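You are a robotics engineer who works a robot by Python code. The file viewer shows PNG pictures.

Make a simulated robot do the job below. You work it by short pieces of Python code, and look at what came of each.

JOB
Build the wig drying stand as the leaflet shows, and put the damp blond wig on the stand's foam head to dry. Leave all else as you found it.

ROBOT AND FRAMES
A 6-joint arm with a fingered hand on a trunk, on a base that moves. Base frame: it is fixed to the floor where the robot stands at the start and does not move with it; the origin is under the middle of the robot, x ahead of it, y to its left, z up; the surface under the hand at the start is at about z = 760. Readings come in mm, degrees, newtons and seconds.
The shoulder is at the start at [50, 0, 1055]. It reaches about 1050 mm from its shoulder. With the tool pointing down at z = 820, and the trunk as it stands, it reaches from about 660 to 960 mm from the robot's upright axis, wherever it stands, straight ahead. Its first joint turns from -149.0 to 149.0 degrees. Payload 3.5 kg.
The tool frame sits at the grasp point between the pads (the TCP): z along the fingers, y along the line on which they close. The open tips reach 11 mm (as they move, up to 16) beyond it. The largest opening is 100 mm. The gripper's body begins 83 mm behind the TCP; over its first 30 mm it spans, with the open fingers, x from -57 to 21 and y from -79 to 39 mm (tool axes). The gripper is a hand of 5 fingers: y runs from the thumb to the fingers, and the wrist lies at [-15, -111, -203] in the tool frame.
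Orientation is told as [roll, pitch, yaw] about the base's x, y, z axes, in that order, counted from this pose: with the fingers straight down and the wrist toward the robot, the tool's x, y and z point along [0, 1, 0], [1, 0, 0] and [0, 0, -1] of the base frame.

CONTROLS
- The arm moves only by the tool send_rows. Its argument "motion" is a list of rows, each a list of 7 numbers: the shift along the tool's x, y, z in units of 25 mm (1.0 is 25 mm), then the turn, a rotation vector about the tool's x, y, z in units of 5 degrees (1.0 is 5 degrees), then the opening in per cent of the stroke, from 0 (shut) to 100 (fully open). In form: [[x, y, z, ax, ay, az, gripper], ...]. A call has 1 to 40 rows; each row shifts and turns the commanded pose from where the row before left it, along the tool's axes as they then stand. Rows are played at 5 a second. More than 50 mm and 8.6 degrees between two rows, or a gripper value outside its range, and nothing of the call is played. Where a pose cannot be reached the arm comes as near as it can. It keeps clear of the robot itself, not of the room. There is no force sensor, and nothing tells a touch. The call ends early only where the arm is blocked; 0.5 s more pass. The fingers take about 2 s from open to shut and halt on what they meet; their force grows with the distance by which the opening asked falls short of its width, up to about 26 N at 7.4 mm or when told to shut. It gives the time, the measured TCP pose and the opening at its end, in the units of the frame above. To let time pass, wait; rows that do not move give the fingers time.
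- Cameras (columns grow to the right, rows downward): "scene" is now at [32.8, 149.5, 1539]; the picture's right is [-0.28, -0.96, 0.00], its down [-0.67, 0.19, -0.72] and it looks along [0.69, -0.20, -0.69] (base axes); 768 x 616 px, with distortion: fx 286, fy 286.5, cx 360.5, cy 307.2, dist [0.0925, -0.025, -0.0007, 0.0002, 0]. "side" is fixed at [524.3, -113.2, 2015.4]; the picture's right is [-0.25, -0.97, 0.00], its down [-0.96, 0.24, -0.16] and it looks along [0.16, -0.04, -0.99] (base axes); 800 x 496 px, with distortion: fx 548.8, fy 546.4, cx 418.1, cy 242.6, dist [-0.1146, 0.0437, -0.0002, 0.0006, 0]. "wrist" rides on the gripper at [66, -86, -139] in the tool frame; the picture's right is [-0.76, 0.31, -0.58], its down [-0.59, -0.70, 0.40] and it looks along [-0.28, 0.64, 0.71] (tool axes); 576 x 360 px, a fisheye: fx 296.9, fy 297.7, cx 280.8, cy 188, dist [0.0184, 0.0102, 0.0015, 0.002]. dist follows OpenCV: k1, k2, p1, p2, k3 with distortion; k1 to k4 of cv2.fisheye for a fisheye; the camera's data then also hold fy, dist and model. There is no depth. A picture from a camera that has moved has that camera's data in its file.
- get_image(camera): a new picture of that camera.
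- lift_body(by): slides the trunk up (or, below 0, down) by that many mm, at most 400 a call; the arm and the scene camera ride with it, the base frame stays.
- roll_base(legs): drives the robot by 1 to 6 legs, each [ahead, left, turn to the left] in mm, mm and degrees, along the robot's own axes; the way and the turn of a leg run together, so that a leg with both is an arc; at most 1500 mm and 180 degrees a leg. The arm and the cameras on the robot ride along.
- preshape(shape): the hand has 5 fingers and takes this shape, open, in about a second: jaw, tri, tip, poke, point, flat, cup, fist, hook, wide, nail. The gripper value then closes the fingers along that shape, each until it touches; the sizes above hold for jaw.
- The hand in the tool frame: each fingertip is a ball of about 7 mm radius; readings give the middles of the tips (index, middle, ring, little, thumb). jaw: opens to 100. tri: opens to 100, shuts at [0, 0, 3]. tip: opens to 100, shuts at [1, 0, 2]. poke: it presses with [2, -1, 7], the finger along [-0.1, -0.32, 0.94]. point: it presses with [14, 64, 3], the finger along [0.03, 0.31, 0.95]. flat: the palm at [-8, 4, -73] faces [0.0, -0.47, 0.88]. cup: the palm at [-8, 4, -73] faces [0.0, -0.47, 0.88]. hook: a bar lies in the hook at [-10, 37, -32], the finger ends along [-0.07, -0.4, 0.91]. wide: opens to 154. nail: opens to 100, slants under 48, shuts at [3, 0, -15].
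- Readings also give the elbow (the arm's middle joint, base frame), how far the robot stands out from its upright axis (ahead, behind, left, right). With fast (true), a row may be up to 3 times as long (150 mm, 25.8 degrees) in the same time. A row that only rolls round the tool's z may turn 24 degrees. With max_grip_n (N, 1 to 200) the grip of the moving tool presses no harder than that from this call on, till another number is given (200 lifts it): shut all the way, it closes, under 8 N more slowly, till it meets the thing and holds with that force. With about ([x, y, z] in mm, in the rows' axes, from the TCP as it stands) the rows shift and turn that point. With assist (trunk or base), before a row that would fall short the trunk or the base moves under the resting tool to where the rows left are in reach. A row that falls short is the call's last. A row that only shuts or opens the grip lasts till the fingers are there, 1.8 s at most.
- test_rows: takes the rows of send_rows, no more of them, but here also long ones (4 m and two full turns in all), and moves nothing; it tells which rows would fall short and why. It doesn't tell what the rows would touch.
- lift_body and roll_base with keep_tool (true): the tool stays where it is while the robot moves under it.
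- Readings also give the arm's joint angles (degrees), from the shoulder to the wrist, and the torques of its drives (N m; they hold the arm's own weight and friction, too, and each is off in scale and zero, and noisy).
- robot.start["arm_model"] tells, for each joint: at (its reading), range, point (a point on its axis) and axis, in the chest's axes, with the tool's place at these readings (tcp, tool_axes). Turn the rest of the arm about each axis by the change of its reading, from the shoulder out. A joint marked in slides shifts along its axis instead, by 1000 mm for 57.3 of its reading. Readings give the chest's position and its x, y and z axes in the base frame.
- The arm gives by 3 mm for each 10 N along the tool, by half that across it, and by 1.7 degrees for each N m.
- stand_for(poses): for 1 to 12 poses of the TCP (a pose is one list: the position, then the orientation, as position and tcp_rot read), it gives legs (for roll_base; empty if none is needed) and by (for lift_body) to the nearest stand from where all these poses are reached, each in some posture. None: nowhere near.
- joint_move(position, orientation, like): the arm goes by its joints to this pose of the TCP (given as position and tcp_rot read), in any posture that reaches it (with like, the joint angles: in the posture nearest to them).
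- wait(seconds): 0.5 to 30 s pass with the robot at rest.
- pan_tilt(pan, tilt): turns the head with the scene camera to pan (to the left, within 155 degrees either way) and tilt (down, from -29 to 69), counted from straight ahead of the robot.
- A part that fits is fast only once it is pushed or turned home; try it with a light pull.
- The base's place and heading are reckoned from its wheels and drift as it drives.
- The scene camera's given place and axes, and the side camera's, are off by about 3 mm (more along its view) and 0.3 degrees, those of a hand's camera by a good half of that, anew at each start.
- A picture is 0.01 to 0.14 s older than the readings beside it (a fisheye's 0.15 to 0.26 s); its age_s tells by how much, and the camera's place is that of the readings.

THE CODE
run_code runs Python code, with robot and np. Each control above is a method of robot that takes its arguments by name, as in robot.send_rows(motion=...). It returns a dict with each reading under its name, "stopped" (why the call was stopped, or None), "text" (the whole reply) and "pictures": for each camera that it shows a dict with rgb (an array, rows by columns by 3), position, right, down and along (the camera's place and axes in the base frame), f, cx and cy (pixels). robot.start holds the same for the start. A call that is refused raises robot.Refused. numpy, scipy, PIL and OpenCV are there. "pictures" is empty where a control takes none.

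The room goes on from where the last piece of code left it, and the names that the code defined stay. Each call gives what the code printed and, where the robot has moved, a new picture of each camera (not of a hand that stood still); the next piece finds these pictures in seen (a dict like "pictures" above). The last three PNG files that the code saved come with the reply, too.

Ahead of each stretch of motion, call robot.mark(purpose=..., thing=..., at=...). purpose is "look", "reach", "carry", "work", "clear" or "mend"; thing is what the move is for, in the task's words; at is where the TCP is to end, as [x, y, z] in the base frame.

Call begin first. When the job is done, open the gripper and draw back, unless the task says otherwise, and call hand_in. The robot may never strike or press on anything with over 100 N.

Request:
begin()

```text
The code runs in /workdir/runs/start0.
time_s: 0.0
position: [636.3, 383.3, 1058.7]
tcp_rot: [-0.1, 0.0, 0.0]
gripper_width: 99.8
shape: jaw
fingertips: [[6.6, 55.5, 0.6], [-11.9, 56.9, 4.1], [-27.5, 57.1, 0.2], [-43.1, 52.9, -20.3], [0.6, -58.3, 3.2]]
joint angles: [-37.7, 109.0, 0.0, 8.9, -22.0, -79.0, 36.0]
joint torques: [-0.5, 17.56, 2.37, 8.48, -0.33, 0.69, -0.09]
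elbow: [450.6, 308.4, 1231.4]
trunk travel left (down, up): [-550.0, 160.0]
robot x, y, heading: [1.7, 5.1, -0.0]
stands out: [707.0, 310.0, 469.0, 310.0]
chest position: [-1.1, 2.2, 1054.5]
chest axes: [[1.0, 0.0, 0.0008], [0.0, 1.0, -0.0015], [-0.0008, 0.0015, 1.0]]
head pan, tilt: [-16.1, 43.9]
at 0 s; pictures: scene, wrist, side
```

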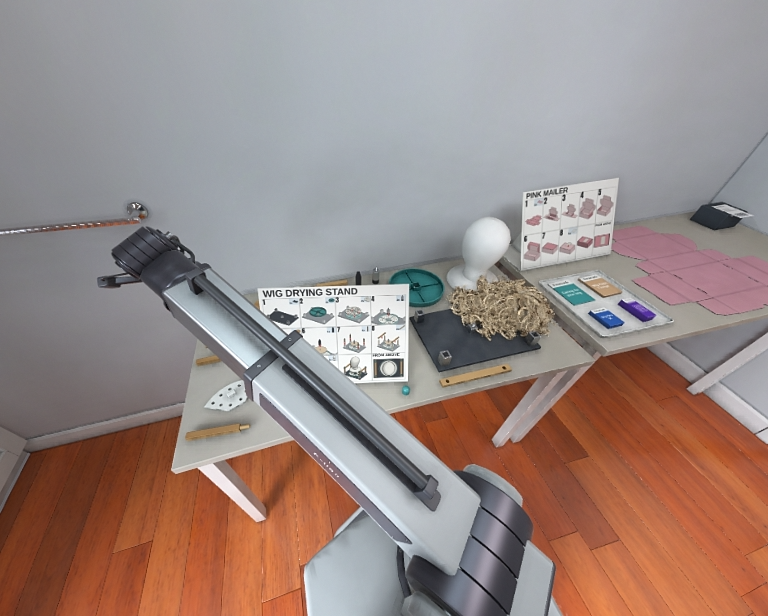

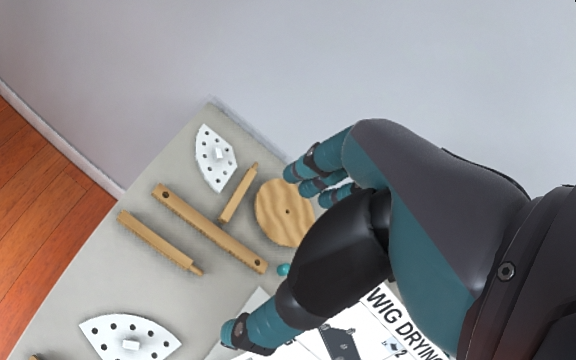

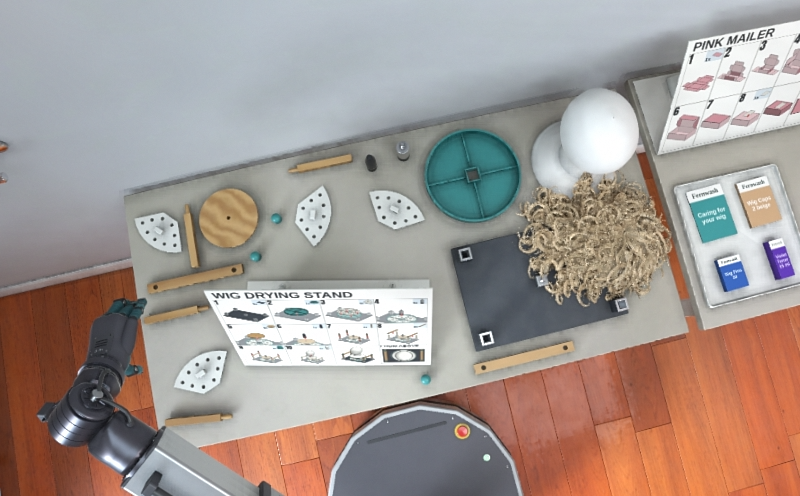

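```python
import numpy as np, cv2, json
from PIL import Image
print(robot.start.keys())
print(robot.start['text'])
print(json.dumps(robot.start['arm_model'],default=lambda o:o.tolist()))
for k,v in robot.start['pictures'].items():
    print(k,{a:b for a,b in v.items() if a!='rgb'})
def crop(p,box,s,name):
    im=Image.fromarray(p['rgb'] if isinstance(p,dict) else p).crop(box)
    im=im.resize((int(im.width*s),int(im.height*s)),Image.LANCZOS); im.save(name)
P=robot.start['pictures']
crop(P['scene'],(250,275,420,395),7,'a.png')
crop(P['side'],(195,275,445,375),6,'b.png')
crop(P['side'],(110,70,720,460),2.5,'c.png')
```

```text
dict_keys(['stopped', 'text', 'time_s', 'position', 'tcp_rot', 'gripper_width', 'shape', 'fingertips', 'joint angles', 'joint torques', 'elbow', 'trunk travel left (down, up)', 'robot x, y, heading', 'stands out', 'chest position', 'chest axes', 'head pan, tilt', 'pictures', 'arm_model'])
time_s: 0.0
position: [636.3, 383.3, 1058.7]
tcp_rot: [-0.1, 0.0, 0.0]
gripper_width: 99.8
shape: jaw
fingertips: [[6.6, 55.5, 0.6], [-11.9, 56.9, 4.1], [-27.5, 57.1, 0.2], [-43.1, 52.9, -20.3], [0.6, -58.3, 3.2]]
joint angles: [-37.7, 109.0, 0.0, 8.9, -22.0, -79.0, 36.0]
joint torques: [-0.5, 17.56, 2.37, 8.48, -0.33, 0.69, -0.09]
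elbow: [450.6, 308.4, 1231.4]
trunk travel left (down, up): [-550.0, 160.0]
robot x, y, heading: [1.7, 5.1, -0.0]
stands out: [707.0, 310.0, 469.0, 310.0]
chest position: [-1.1, 2.2, 1054.5]
chest axes: [[1.0, 0.0, 0.0008], [0.0, 1.0, -0.0015], [-0.0008, 0.0015, 1.0]]
head pan, tilt: [-16.1, 43.9]
{"at": [-37.65, 109.03, 0.0, 8.92, -21.97, -79.03, 36.04], "range": [[-147.0, 147.0], [38.0, 138.0], [0.0, 0.0], [0.0, 19.0], [-164.0, 164.0], [-115.0, 115.0], [-172.0, 172.0]], "point": [[50.7, -1.4, -129.7], [50.8, -1.6, 0.3], [320.3, 206.2, 117.8], [451.8, 307.5, 175.1], [451.8, 307.5, 175.1], [526.7, 365.2, 207.7], [565.8, 365.3, 155.8]], "axis": [[-0.0008, 0.0015, -1.0], [0.6109, -0.7917, -0.0016], [0.0, 0.0, 0.0], [0.7487, 0.577, 0.3263], [0.7487, 0.577, 0.3263], [0.4702, -0.8093, 0.3522], [0.6012, 0.0015, -0.7991]], "slides": [false, false, false, true, false, false, false], "tcp": [637.8, 380.6, 4.7], "tool_axes": [[0.0, 1.0, 0.0019], [1.0, 0.0, -0.0008], [-0.0008, 0.0019, -1.0]]}
scene {'position': array([  32.8,  149.5, 1539. ]), 'right': array([-0.2776, -0.9607,  0.0012]), 'down': array([-0.665 ,  0.1913, -0.7219]), 'along': array([ 0.6933, -0.2012, -0.692 ]), 'f': 286.0, 'cx': 360.5, 'cy': 307.2, 'fy': 286.5, 'dist': array([ 0.0925, -0.025 , -0.0007,  0.0002,  0.    ]), 'model': 'radial', 'age_s': 0.096}
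wrist {'position': array([ 550.1,  449.7, 1198.5]), 'right': array([ 0.3067, -0.7561,  0.5782]), 'down': array([-0.7035, -0.5892, -0.3973]), 'along': array([ 0.641 , -0.2849, -0.7126]), 'f': 296.9, 'cx': 280.8, 'cy': 188.0, 'fy': 297.7, 'dist': array([0.0184, 0.0102, 0.0015, 0.002 ]), 'model': 'fisheye', 'age_s': 0.186}
side {'position': array([ 524.3, -113.2, 2015.4]), 'right': array([-0.2469, -0.969 ,  0.    ]), 'down': array([-0.9562,  0.2436, -0.1622]), 'along': array([ 0.1572, -0.0401, -0.9868]), 'f': 548.8, 'cx': 418.1, 'cy': 242.6, 'fy': 546.4, 'dist': array([-0.1146,  0.0437, -0.0002,  0.0006,  0.    ]), 'model': 'radial', 'age_s': 0.076}
at 0 s; pictures: a.png, b.png, c.png
```

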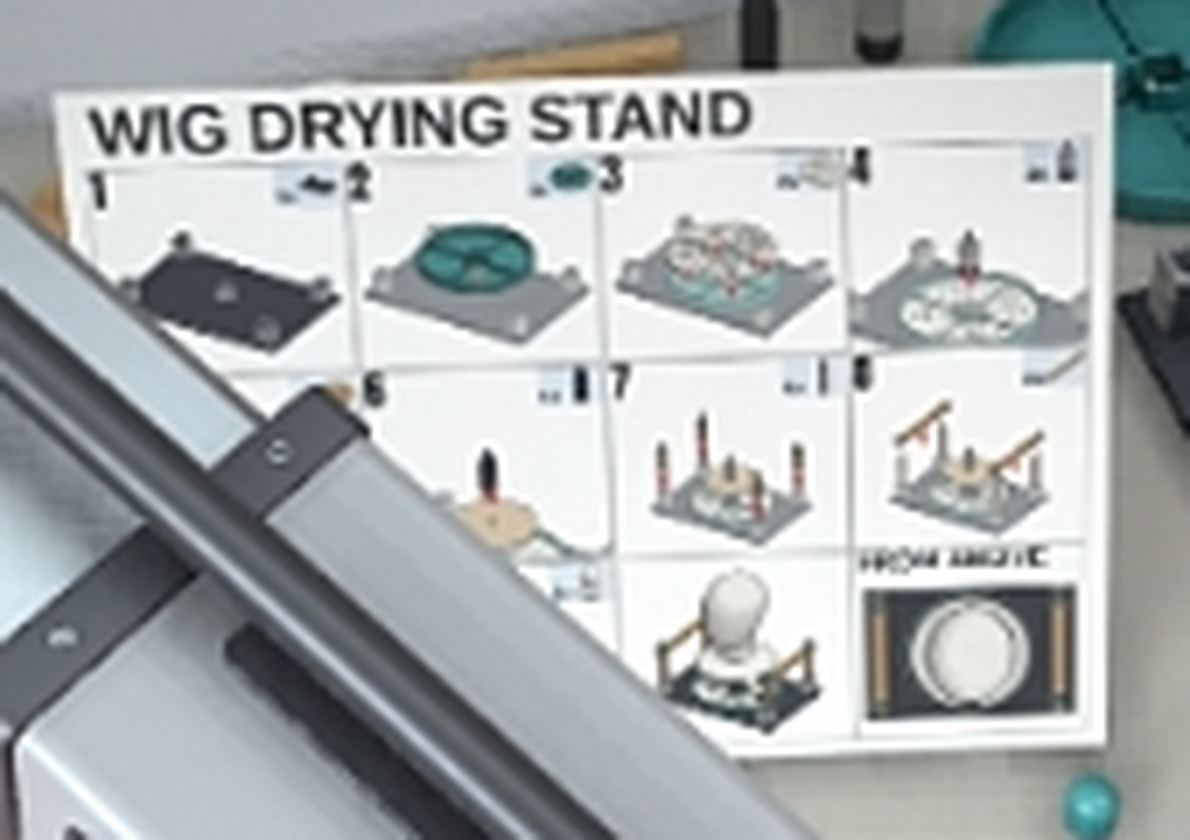

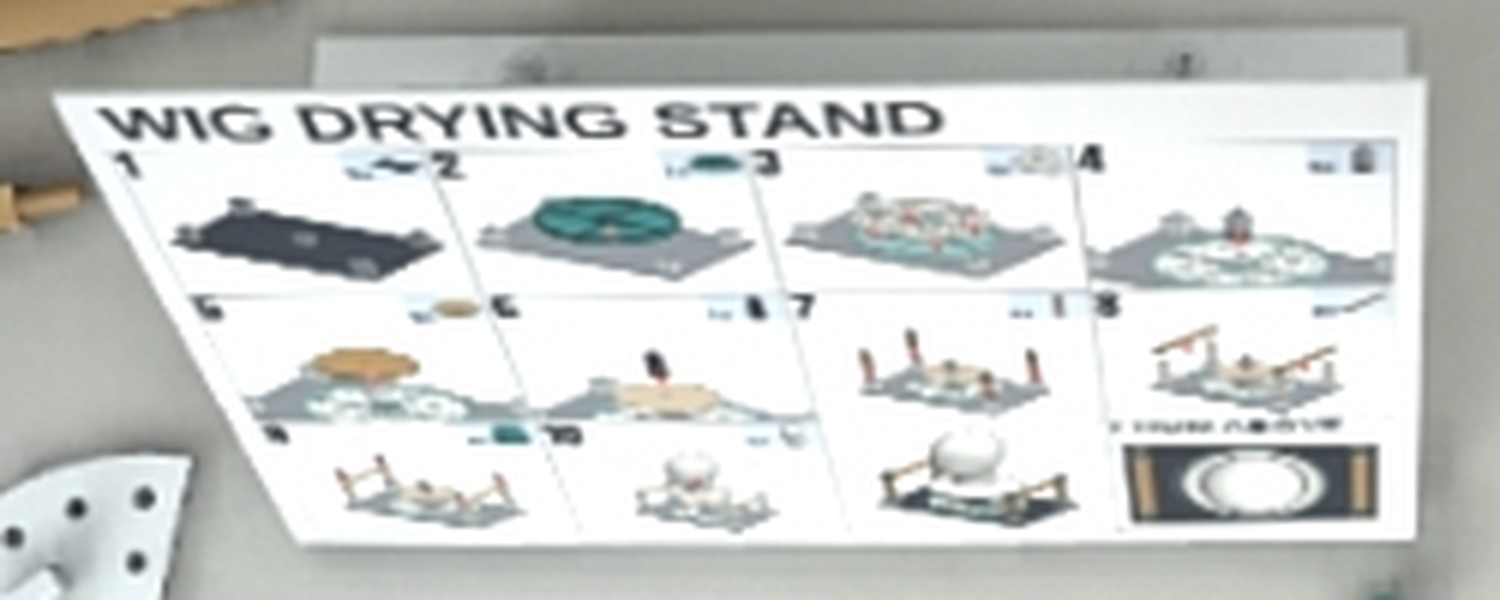

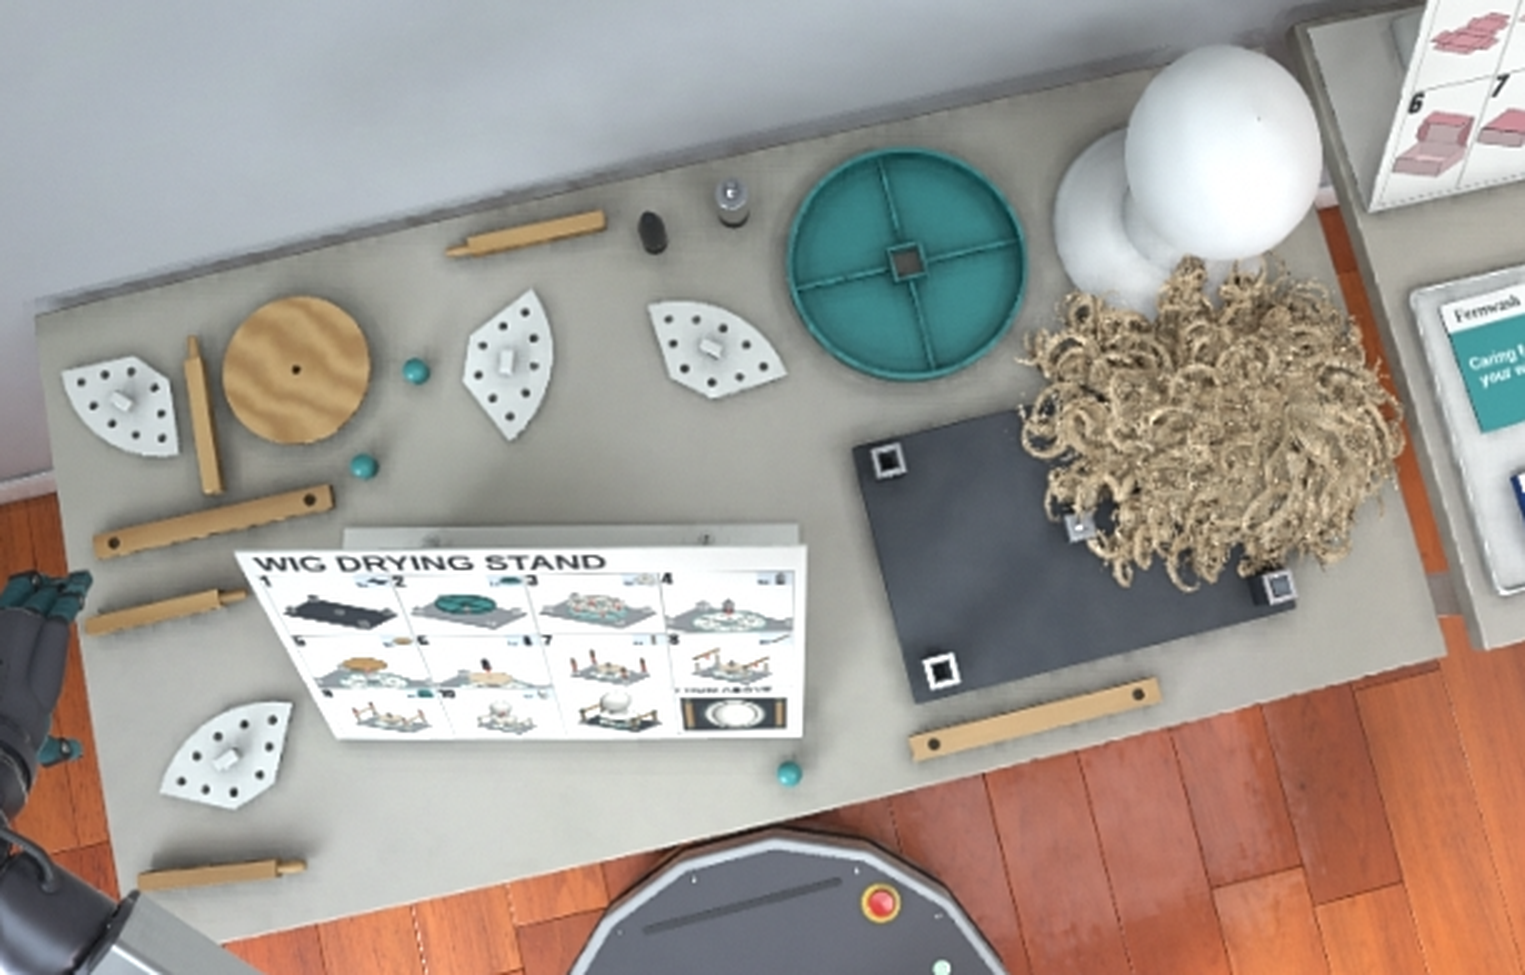

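```python
from scipy.spatial.transform import Rotation as Rot
np.set_printoptions(precision=2,suppress=True,linewidth=160)
def Kmat(p): return np.array([[p['f'],0,p['cx']],[0,p.get('fy',p['f']),p['cy']],[0,0,1.]])
def Rcam(p): return np.array([p['right'],p['down'],p['along']],float)
def rays(p,uv):
    uv=np.array(uv,float).reshape(-1,1,2)
    if p['model']=='fisheye':
        n=cv2.fisheye.undistortPoints(uv,Kmat(p),np.array(p['dist'],float))
    else:
        n=cv2.undistortPointsIter(uv,Kmat(p),np.array(p['dist'],float),None,None,(3,100,1e-9)) if hasattr(cv2,'undistortPointsIter') else cv2.undistortPoints(uv,Kmat(p),np.array(p['dist'],float))
    n=n.reshape(-1,2); d=np.c_[n,np.ones(len(n))]@Rcam(p)
    return d/np.linalg.norm(d,axis=1)[:,None]
def onz(p,uv,z):
    d=rays(p,uv); o=np.array(p['position'],float)
    r=o+d*((z-o[2])/d[:,2])[:,None]
    return r[0] if len(r)==1 else r
def proj(p,X):
    X=np.array(X,float).reshape(-1,3); c=(X-np.array(p['position']))@Rcam(p).T
    if p['model']=='fisheye':
        r=np.hypot(c[:,0],c[:,1]); th=np.arctan2(r,c[:,2]); k=p['dist']
        td=th*(1+k[0]*th**2+k[1]*th**4+k[2]*th**6+k[3]*th**8); s=td/np.maximum(r,1e-9)
        x,y=c[:,0]*s,c[:,1]*s
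    else:
        a,b=c[:,0]/c[:,2],c[:,1]/c[:,2]; k=p['dist']; r2=a*a+b*b
        s=1+k[0]*r2+k[1]*r2**2+k[4]*r2**3
        x=a*s+2*k[2]*a*b+k[3]*(r2+2*a*a); y=b*s+k[2]*(r2+2*b*b)+2*k[3]*a*b
    r=np.c_[p['f']*x+p['cx'],p.get('fy',p['f'])*y+p['cy']]
    return r[0] if len(r)==1 else r
def tri(obs):
    A=np.zeros((3,3));b=np.zeros(3);L=[]
    for p,uv in obs:
        d=rays(p,uv)[0];o=np.array(p['position'],float);M=np.eye(3)-np.outer(d,d);A+=M;b+=M@o;L.append((M,o))
    X=np.linalg.solve(A,b)
    return X,np.array([np.linalg.norm(M@(X-o)) for M,o in L])
def ortho(p,x0,x1,y0,y1,z,s,name=None,grid=50):
    # picture: up = +x, left = +y
    xs=np.arange(x1,x0,-1/s); ys=np.arange(y1,y0,-1/s)
    XX,YY=np.meshgrid(xs,ys,indexing='ij')
    uv=proj(p,np.c_[XX.ravel(),YY.ravel(),np.full(XX.size,z)]).reshape(XX.shape+(2,)).astype(np.float32)
    im=cv2.remap(p['rgb'],uv[...,0],uv[...,1],cv2.INTER_CUBIC).copy()
    if grid:
        for x in np.arange(np.ceil(x0/grid)*grid,x1,grid):
            r=int(round((x1-x)*s)); cv2.line(im,(0,r),(12,r),(255,0,0),1); cv2.putText(im,str(int(x)),(14,r+4),0,0.4,(255,0,0),1)
            for y in np.arange(np.ceil(y0/grid)*grid,y1,grid):
                c=int(round((y1-y)*s)); cv2.drawMarker(im,(c,r),(255,0,0),cv2.MARKER_CROSS,5,1)
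        for y in np.arange(np.ceil(y0/grid)*grid,y1,grid):
            c=int(round((y1-y)*s)); cv2.line(im,(c,0),(c,12),(255,0,0),1); cv2.putText(im,str(int(y)),(c-12,24),0,0.4,(255,0,0),1)
    if name: Image.fromarray(im).save(name)
    return im
def zoom(p,box,s,name=None,step=10,pts=None,gamma=1):
    rgb=p['rgb'] if isinstance(p,dict) else p
    x0,y0,x1,y1=box
    M=np.array([[1/s,0,x0],[0,1/s,y0]],float)
    im=cv2.warpAffine(rgb,M,(int((x1-x0)*s),int((y1-y0)*s)),flags=cv2.INTER_CUBIC|cv2.WARP_INVERSE_MAP)
    if gamma!=1: im=(255*(im/255.)**gamma).astype(np.uint8)
    im=np.ascontiguousarray(im)
    if step:
        for x in range(int(np.ceil(x0/step)*step),int(x1),step):
            c=int((x-x0)*s); cv2.line(im,(c,0),(c,8),(255,0,0),1); cv2.putText(im,str(x),(c-12,20),0,0.38,(255,0,0),1)
        for y in range(int(np.ceil(y0/step)*step),int(y1),step):
            r=int((y-y0)*s); cv2.line(im,(0,r),(8,r),(255,0,0),1); cv2.putText(im,str(y),(10,r+4),0,0.38,(255,0,0),1)
    if pts is not None:
        for u,v in np.array(pts).reshape(-1,2):
            if abs(u)<5000 and abs(v)<5000: cv2.circle(im,(int(round((u-x0)*s)),int(round((v-y0)*s))),1,(255,0,255),-1)
    if name: Image.fromarray(im).save(name)
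    return im
ortho(P['side'],250,950,-750,600,760,1.2,'a.png')
zoom(P['scene'],(340,200,600,410),5.5,'b.png',step=20)
zoom(P['side'],(410,70,700,390),4,'c.png',step=20)
```

```text
at 0 s; pictures: a.png, b.png, c.png
```

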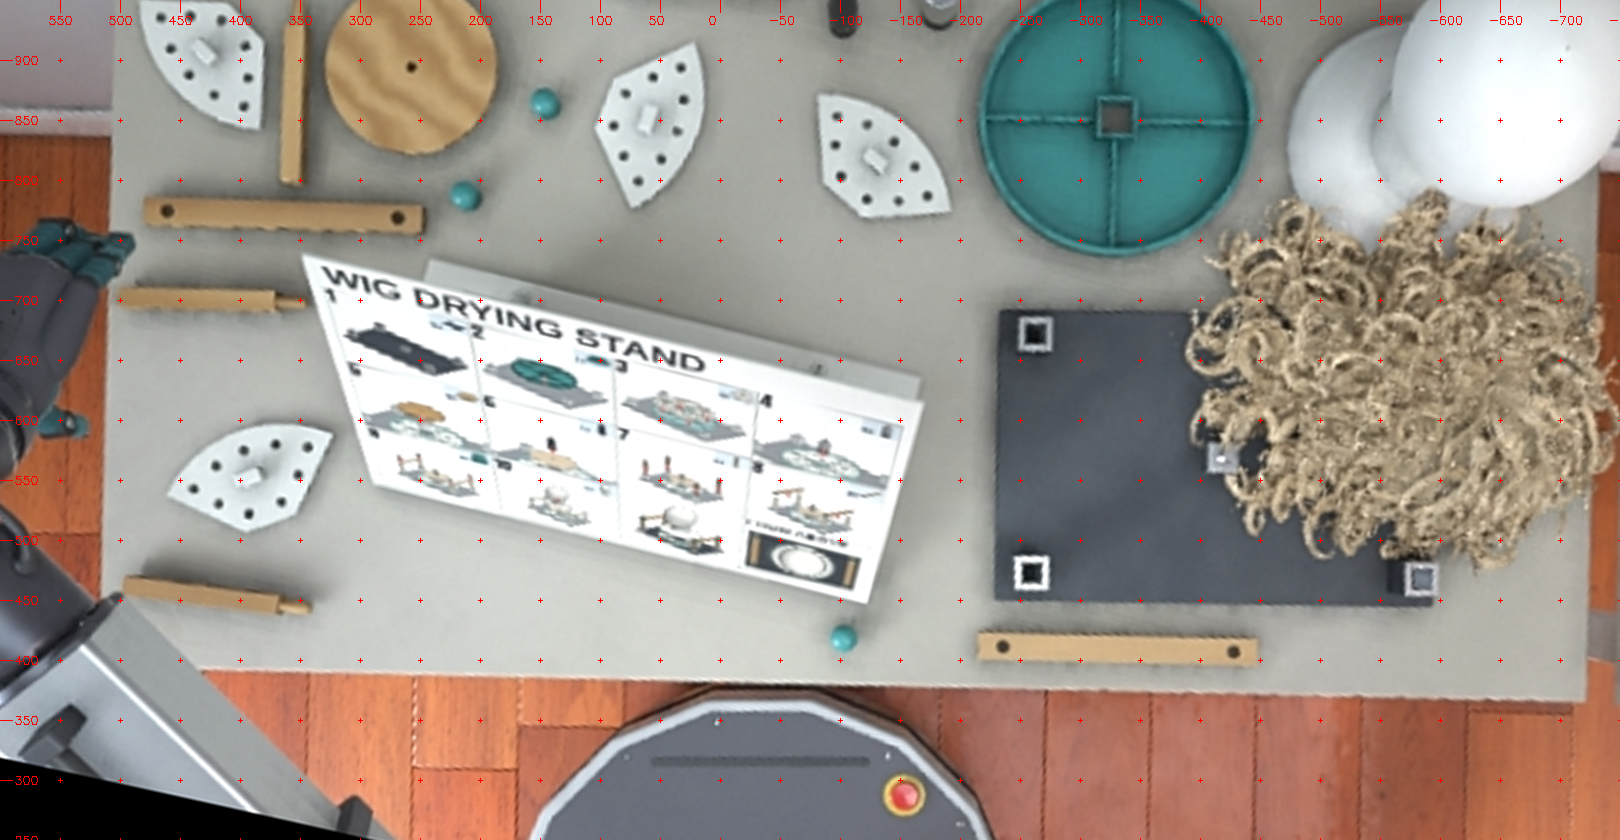

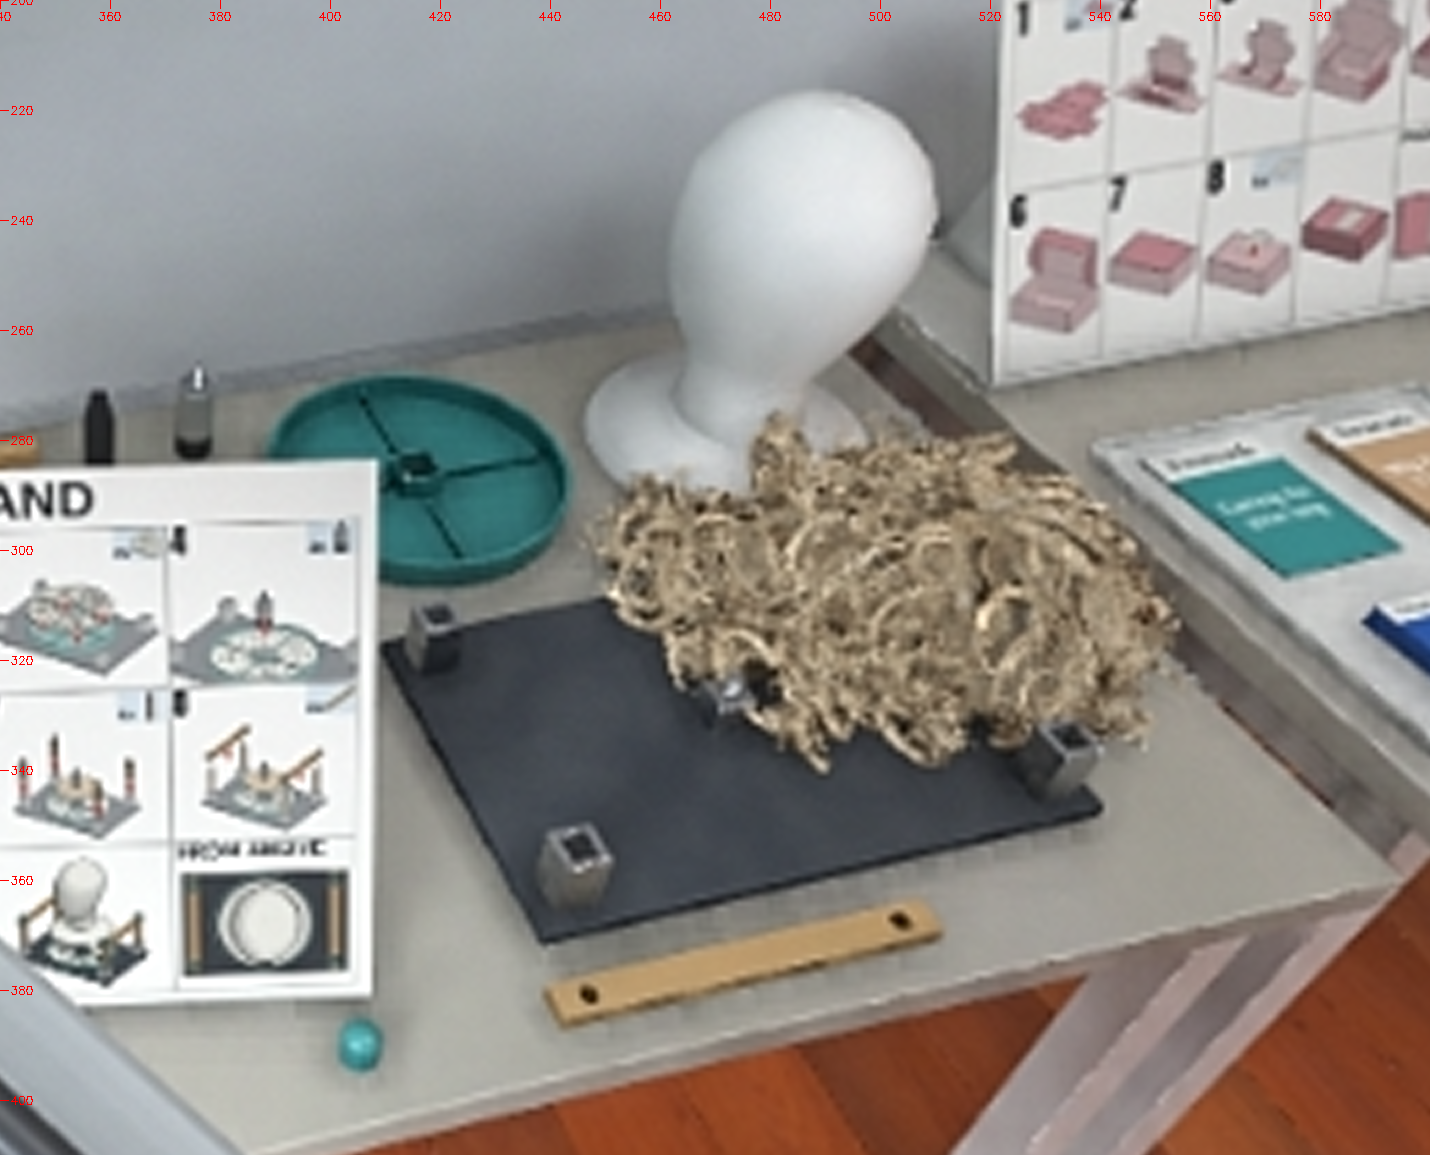

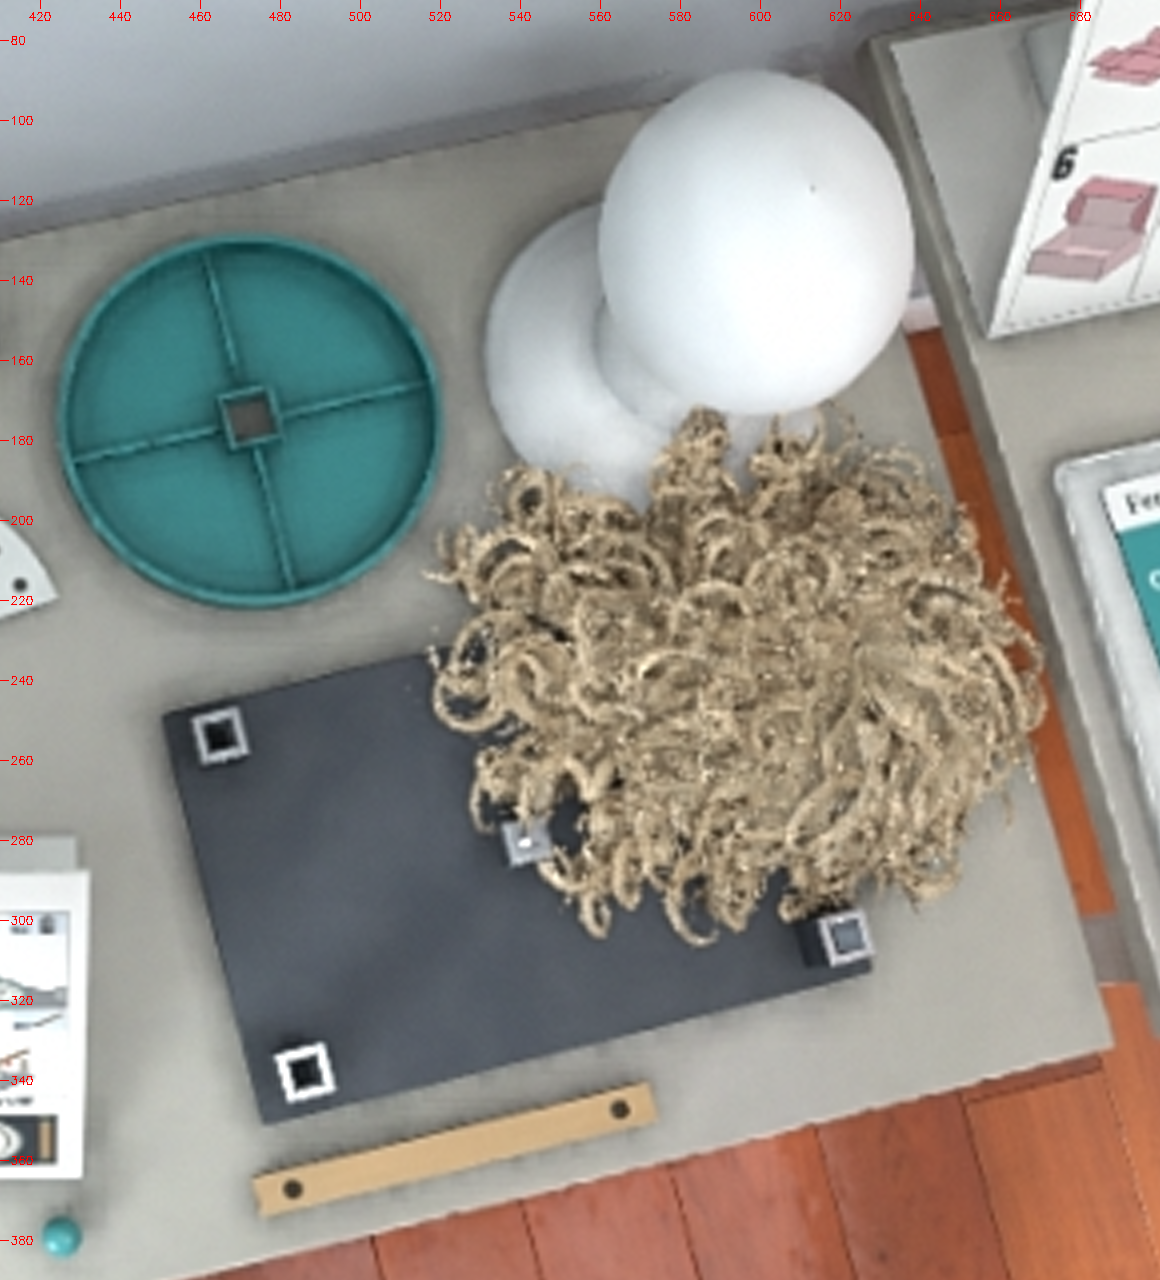

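```python
S=P['scene'];D=P['side'];W=P['wrist']
pairs={'lf_TR':((409,283.7),(432.5,288)),'lf_TL':((257.5,288),(204,290.3)),'lf_BR':((407.7,381),(430.7,364.8)),
'ball_f':((405.5,390),(425.5,379.5)),'sockFL':((445.5,354),(486,338)),'sockBL':((418.7,312),(465,254)),'sockFR':((535,334.5),(621,304.3)),
'base_FL':((438.5,370.5),(475.8,351)),'base_FR':((540.3,346.5),(627.5,312.5)),'base_BL':((409,317.8),(450.5,249)),
'railhL':((447,380.8),(483.3,367.3)),'railhR':((503.5,367.3),(565,347.5)),'peg_c':((473.3,325.2),(541.3,280.7)),'trayhub':((415.5,284.5),(472.5,174.5)),
'tblFR':((594,359.5),(688,331.5)),'colpin':((376,267),(402.3,146)),'blk':((358,272),(370.5,158.5))}
for k,(a,b) in pairs.items(): print(k,*tri([(S,a),(D,b)]))
ortho(S,250,1150,-1900,-300,760,0.9,'a.png',100)
ortho(D,350,1050,-450,560,760,1.5,'b.png')
zoom(W,(80,80,400,360),4,'c.png',20)
```

```text
lf_TR [ 595.1  -156.47 1030.59] [1.49 1.49]
lf_TL [ 692.18  249.29 1029.93] [1.43 1.43]
lf_BR [ 448.01 -121.2   776.34] [1.45 1.45]
ball_f [ 419.97 -101.9   780.45] [1.58 1.58]
sockFL [ 476.44 -250.38  826.68] [0.92 0.92]
sockBL [ 665.56 -251.73  825.66] [3.56 3.56]
sockFR [ 471.08 -557.31  827.28] [0.57 0.57]
base_FL [ 453.16 -225.17  782.18] [1.99 1.99]
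base_FR [ 448.67 -580.73  785.49] [2.23 2.23]
base_BL [ 689.61 -229.54  779.01] [2.05 2.05]
railhL [ 414.23 -232.22  782.12] [1.73 1.73]
railhR [ 410.37 -419.83  784.51] [2.31 2.31]
peg_c [ 565.88 -403.02  817.11] [0.58 0.58]
trayhub [ 843.89 -321.91  794.59] [2.3 2.3]
tblFR [ 369.63 -710.55  773.99] [2.66 2.66]
colpin [ 931.5  -178.7   849.82] [1.96 1.96]
blk [ 922.31 -101.75  846.94] [3.65 3.65]
at 0 s; pictures: a.png, b.png, c.png
```

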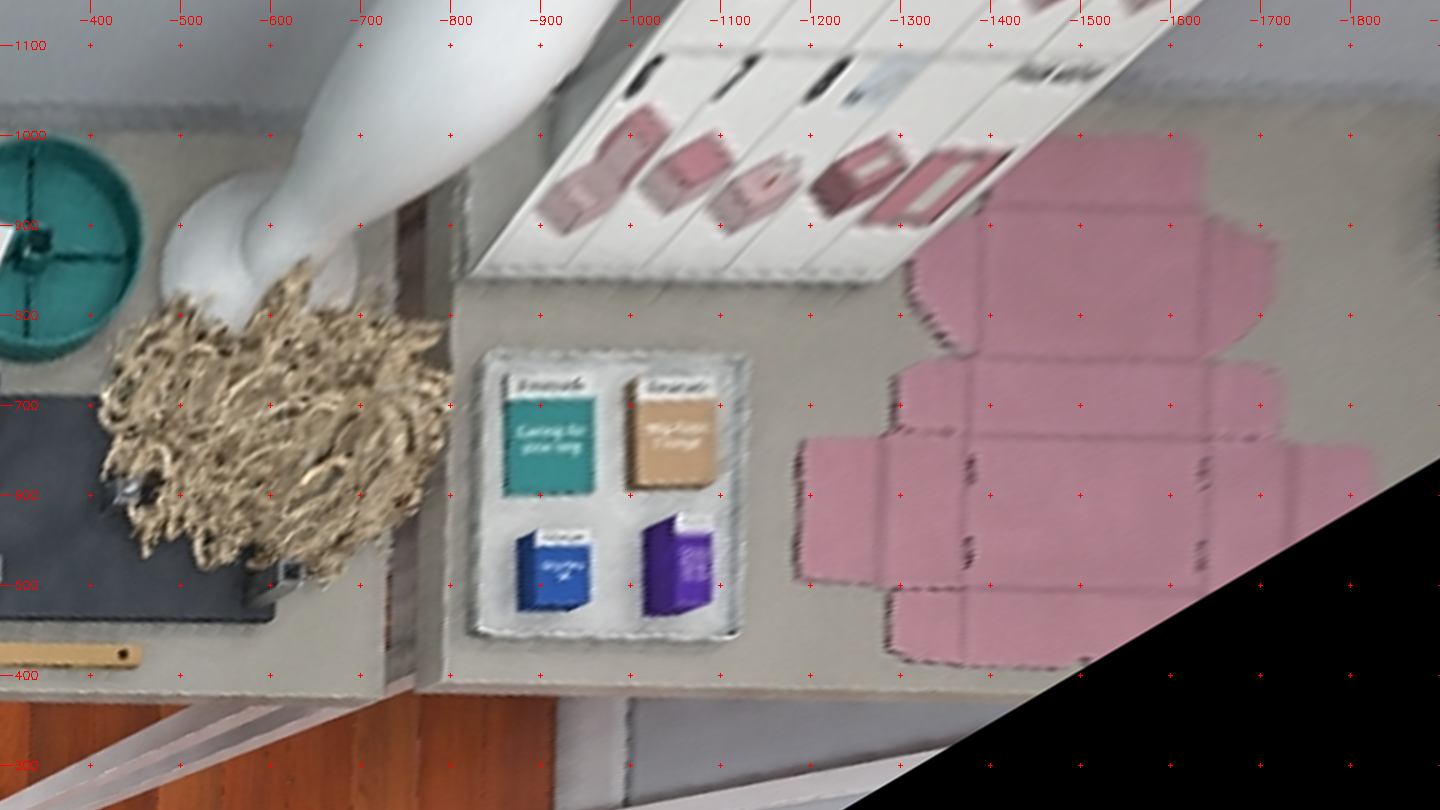

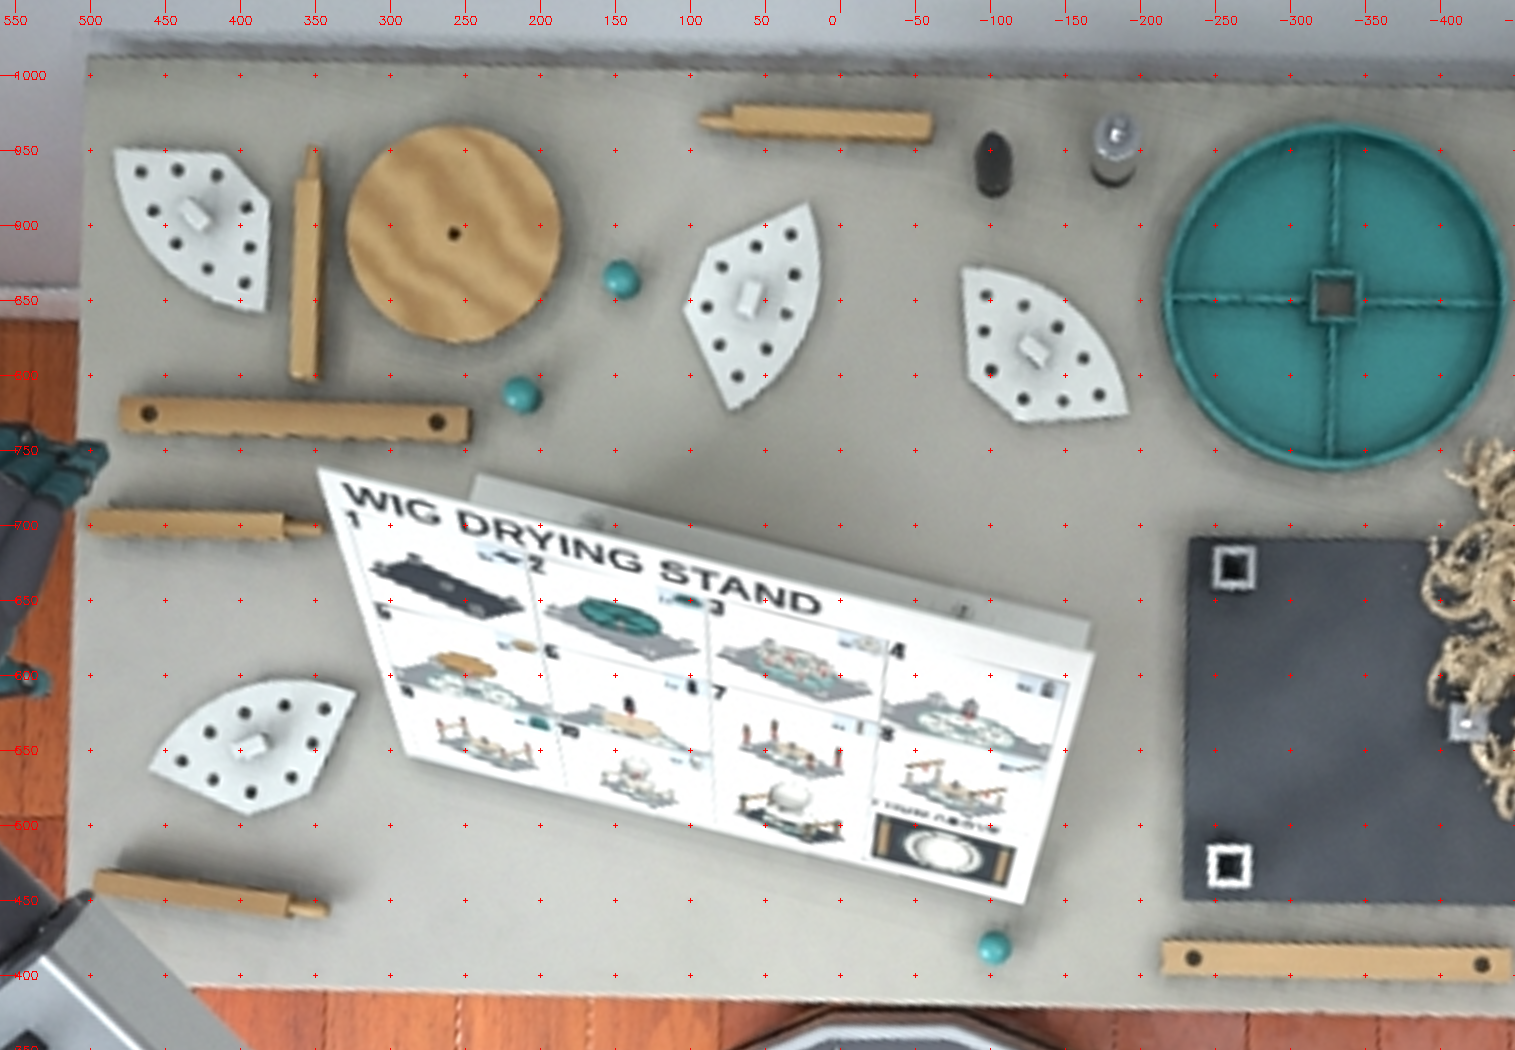

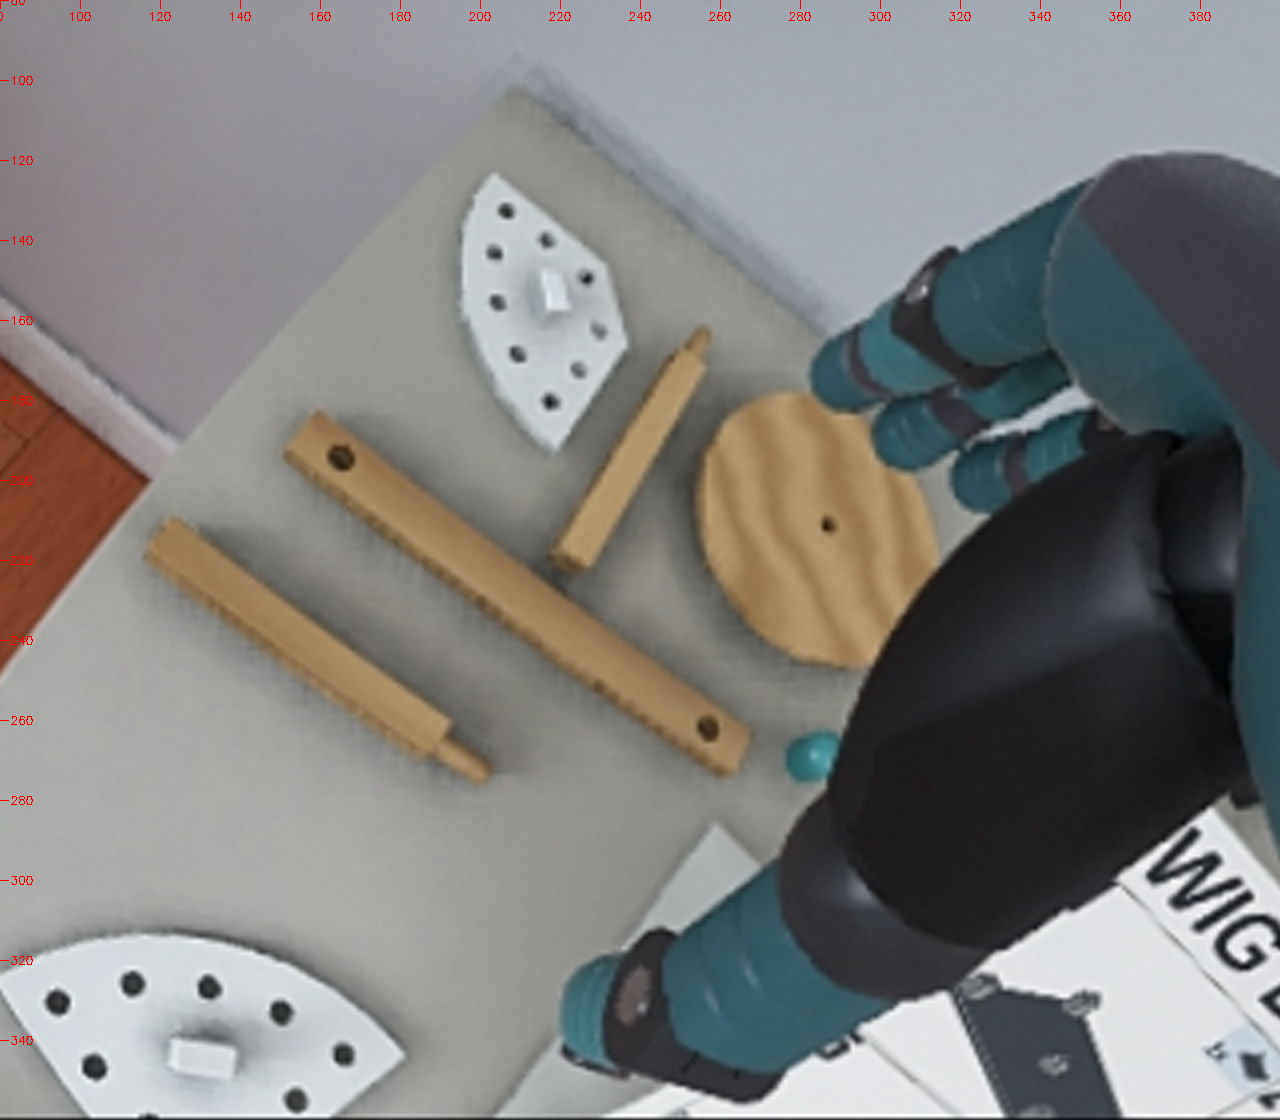

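```python
AM=robot.start['arm_model']
Q0=np.array(AM['at']);PT=np.array(AM['point']);AX=np.array(AM['axis']);RNG=np.array(AM['range'])
R0=np.array([[0,1,0],[1,0,0],[0,0,-1.]]).T   # columns: tool x,y,z
def rv(a,deg): a=np.array(a,float); return Rot.from_rotvec(a/np.linalg.norm(a)*np.radians(deg)).as_matrix()
def Rz(d): return rv([0,0,1],d)
def Rx(d): return rv([1,0,0],d)
def Ry(d): return rv([0,1,0],d)
def rpy2R(r): return Rot.from_euler('xyz',r,degrees=True).as_matrix()@R0
def R2rpy(R): return Rot.from_matrix(R@R0.T).as_euler('xyz',degrees=True)
def ori(yaw,tx=0,ty=0): return Rz(yaw)@R0@Rx(tx)@Ry(ty)
WT=np.array([-15.,-111,-203]); A6=np.array([0,0.6,0.8])
# wrist frame at the start
def armR(az,el): return Rz(az)@Ry(-el)
_Ra=armR(-Q0[0],Q0[1]-90)
_a5=_Ra.T@AX[5]; print('a5 in arm',_a5, 'a5 zero',Rx(-Q0[4])@_a5)
_a50=Rx(-Q0[4])@_a5; _a50=np.round(_a50)
_Rt=np.array(AM['tool_axes']).T
RT6=(_Ra@Rx(Q0[4])@rv(_a50,Q0[5])@Rx(Q0[6])).T@_Rt
print(RT6)
def ik(p,R,st,sign=-1):
    # st: x,y,heading,shoulder z
    Rb=Rz(st[2]); sh=np.array([st[0],st[1],st[3]])+Rb@np.array([50.,0,0])
    w=np.array(p)+R@WT; d=Rb.T@(w-sh); L=np.linalg.norm(d)
    az=np.degrees(np.arctan2(d[1],d[0])); el=np.degrees(np.arcsin(d[2]/L))
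    M=armR(az,el).T@Rb.T@R@RT6.T
    a,b,c=Rot.from_matrix(M).as_euler('XYX',degrees=True)  # b>=0 about +y
    s=_a50[1]; b=b*s
    if np.sign(b)!=sign: a,b,c=a+180,-b,c+180
    wr=lambda x:(x+180)%360-180
    return np.array([-az,el+90,0,Q0[3]+(L-635.6)*0.0573,wr(a),b,wr(c)]),sh,w
def margin(q):
    m=np.minimum(q-RNG[:,0],RNG[:,1]-q); m[2]=99; m[3]*=17.45/3
    return m.min()
r=robot.start
print(ik(r['position'],rpy2R(r['tcp_rot']),[0,0,0,1055])[0],r['joint angles'])
zoom(D,(0,280,300,496),4.5,'a.png',20)
zoom(S,(80,200,400,460),4,'b.png',20)
zoom(S,(280,420,600,616),4,'c.png',20)
```

```text
a5 in arm [-0.   -0.93  0.37] a5 zero [-0. -1. -0.]
[[-0.   0.6  0.8]
 [ 1.  -0.   0. ]
 [ 0.   0.8 -0.6]]
[-37.8  108.97   0.     8.95 -22.21 -79.09  36.1 ] [-37.7, 109.0, 0.0, 8.9, -22.0, -79.0, 36.0]
at 0 s; pictures: a.png, b.png, c.png
```

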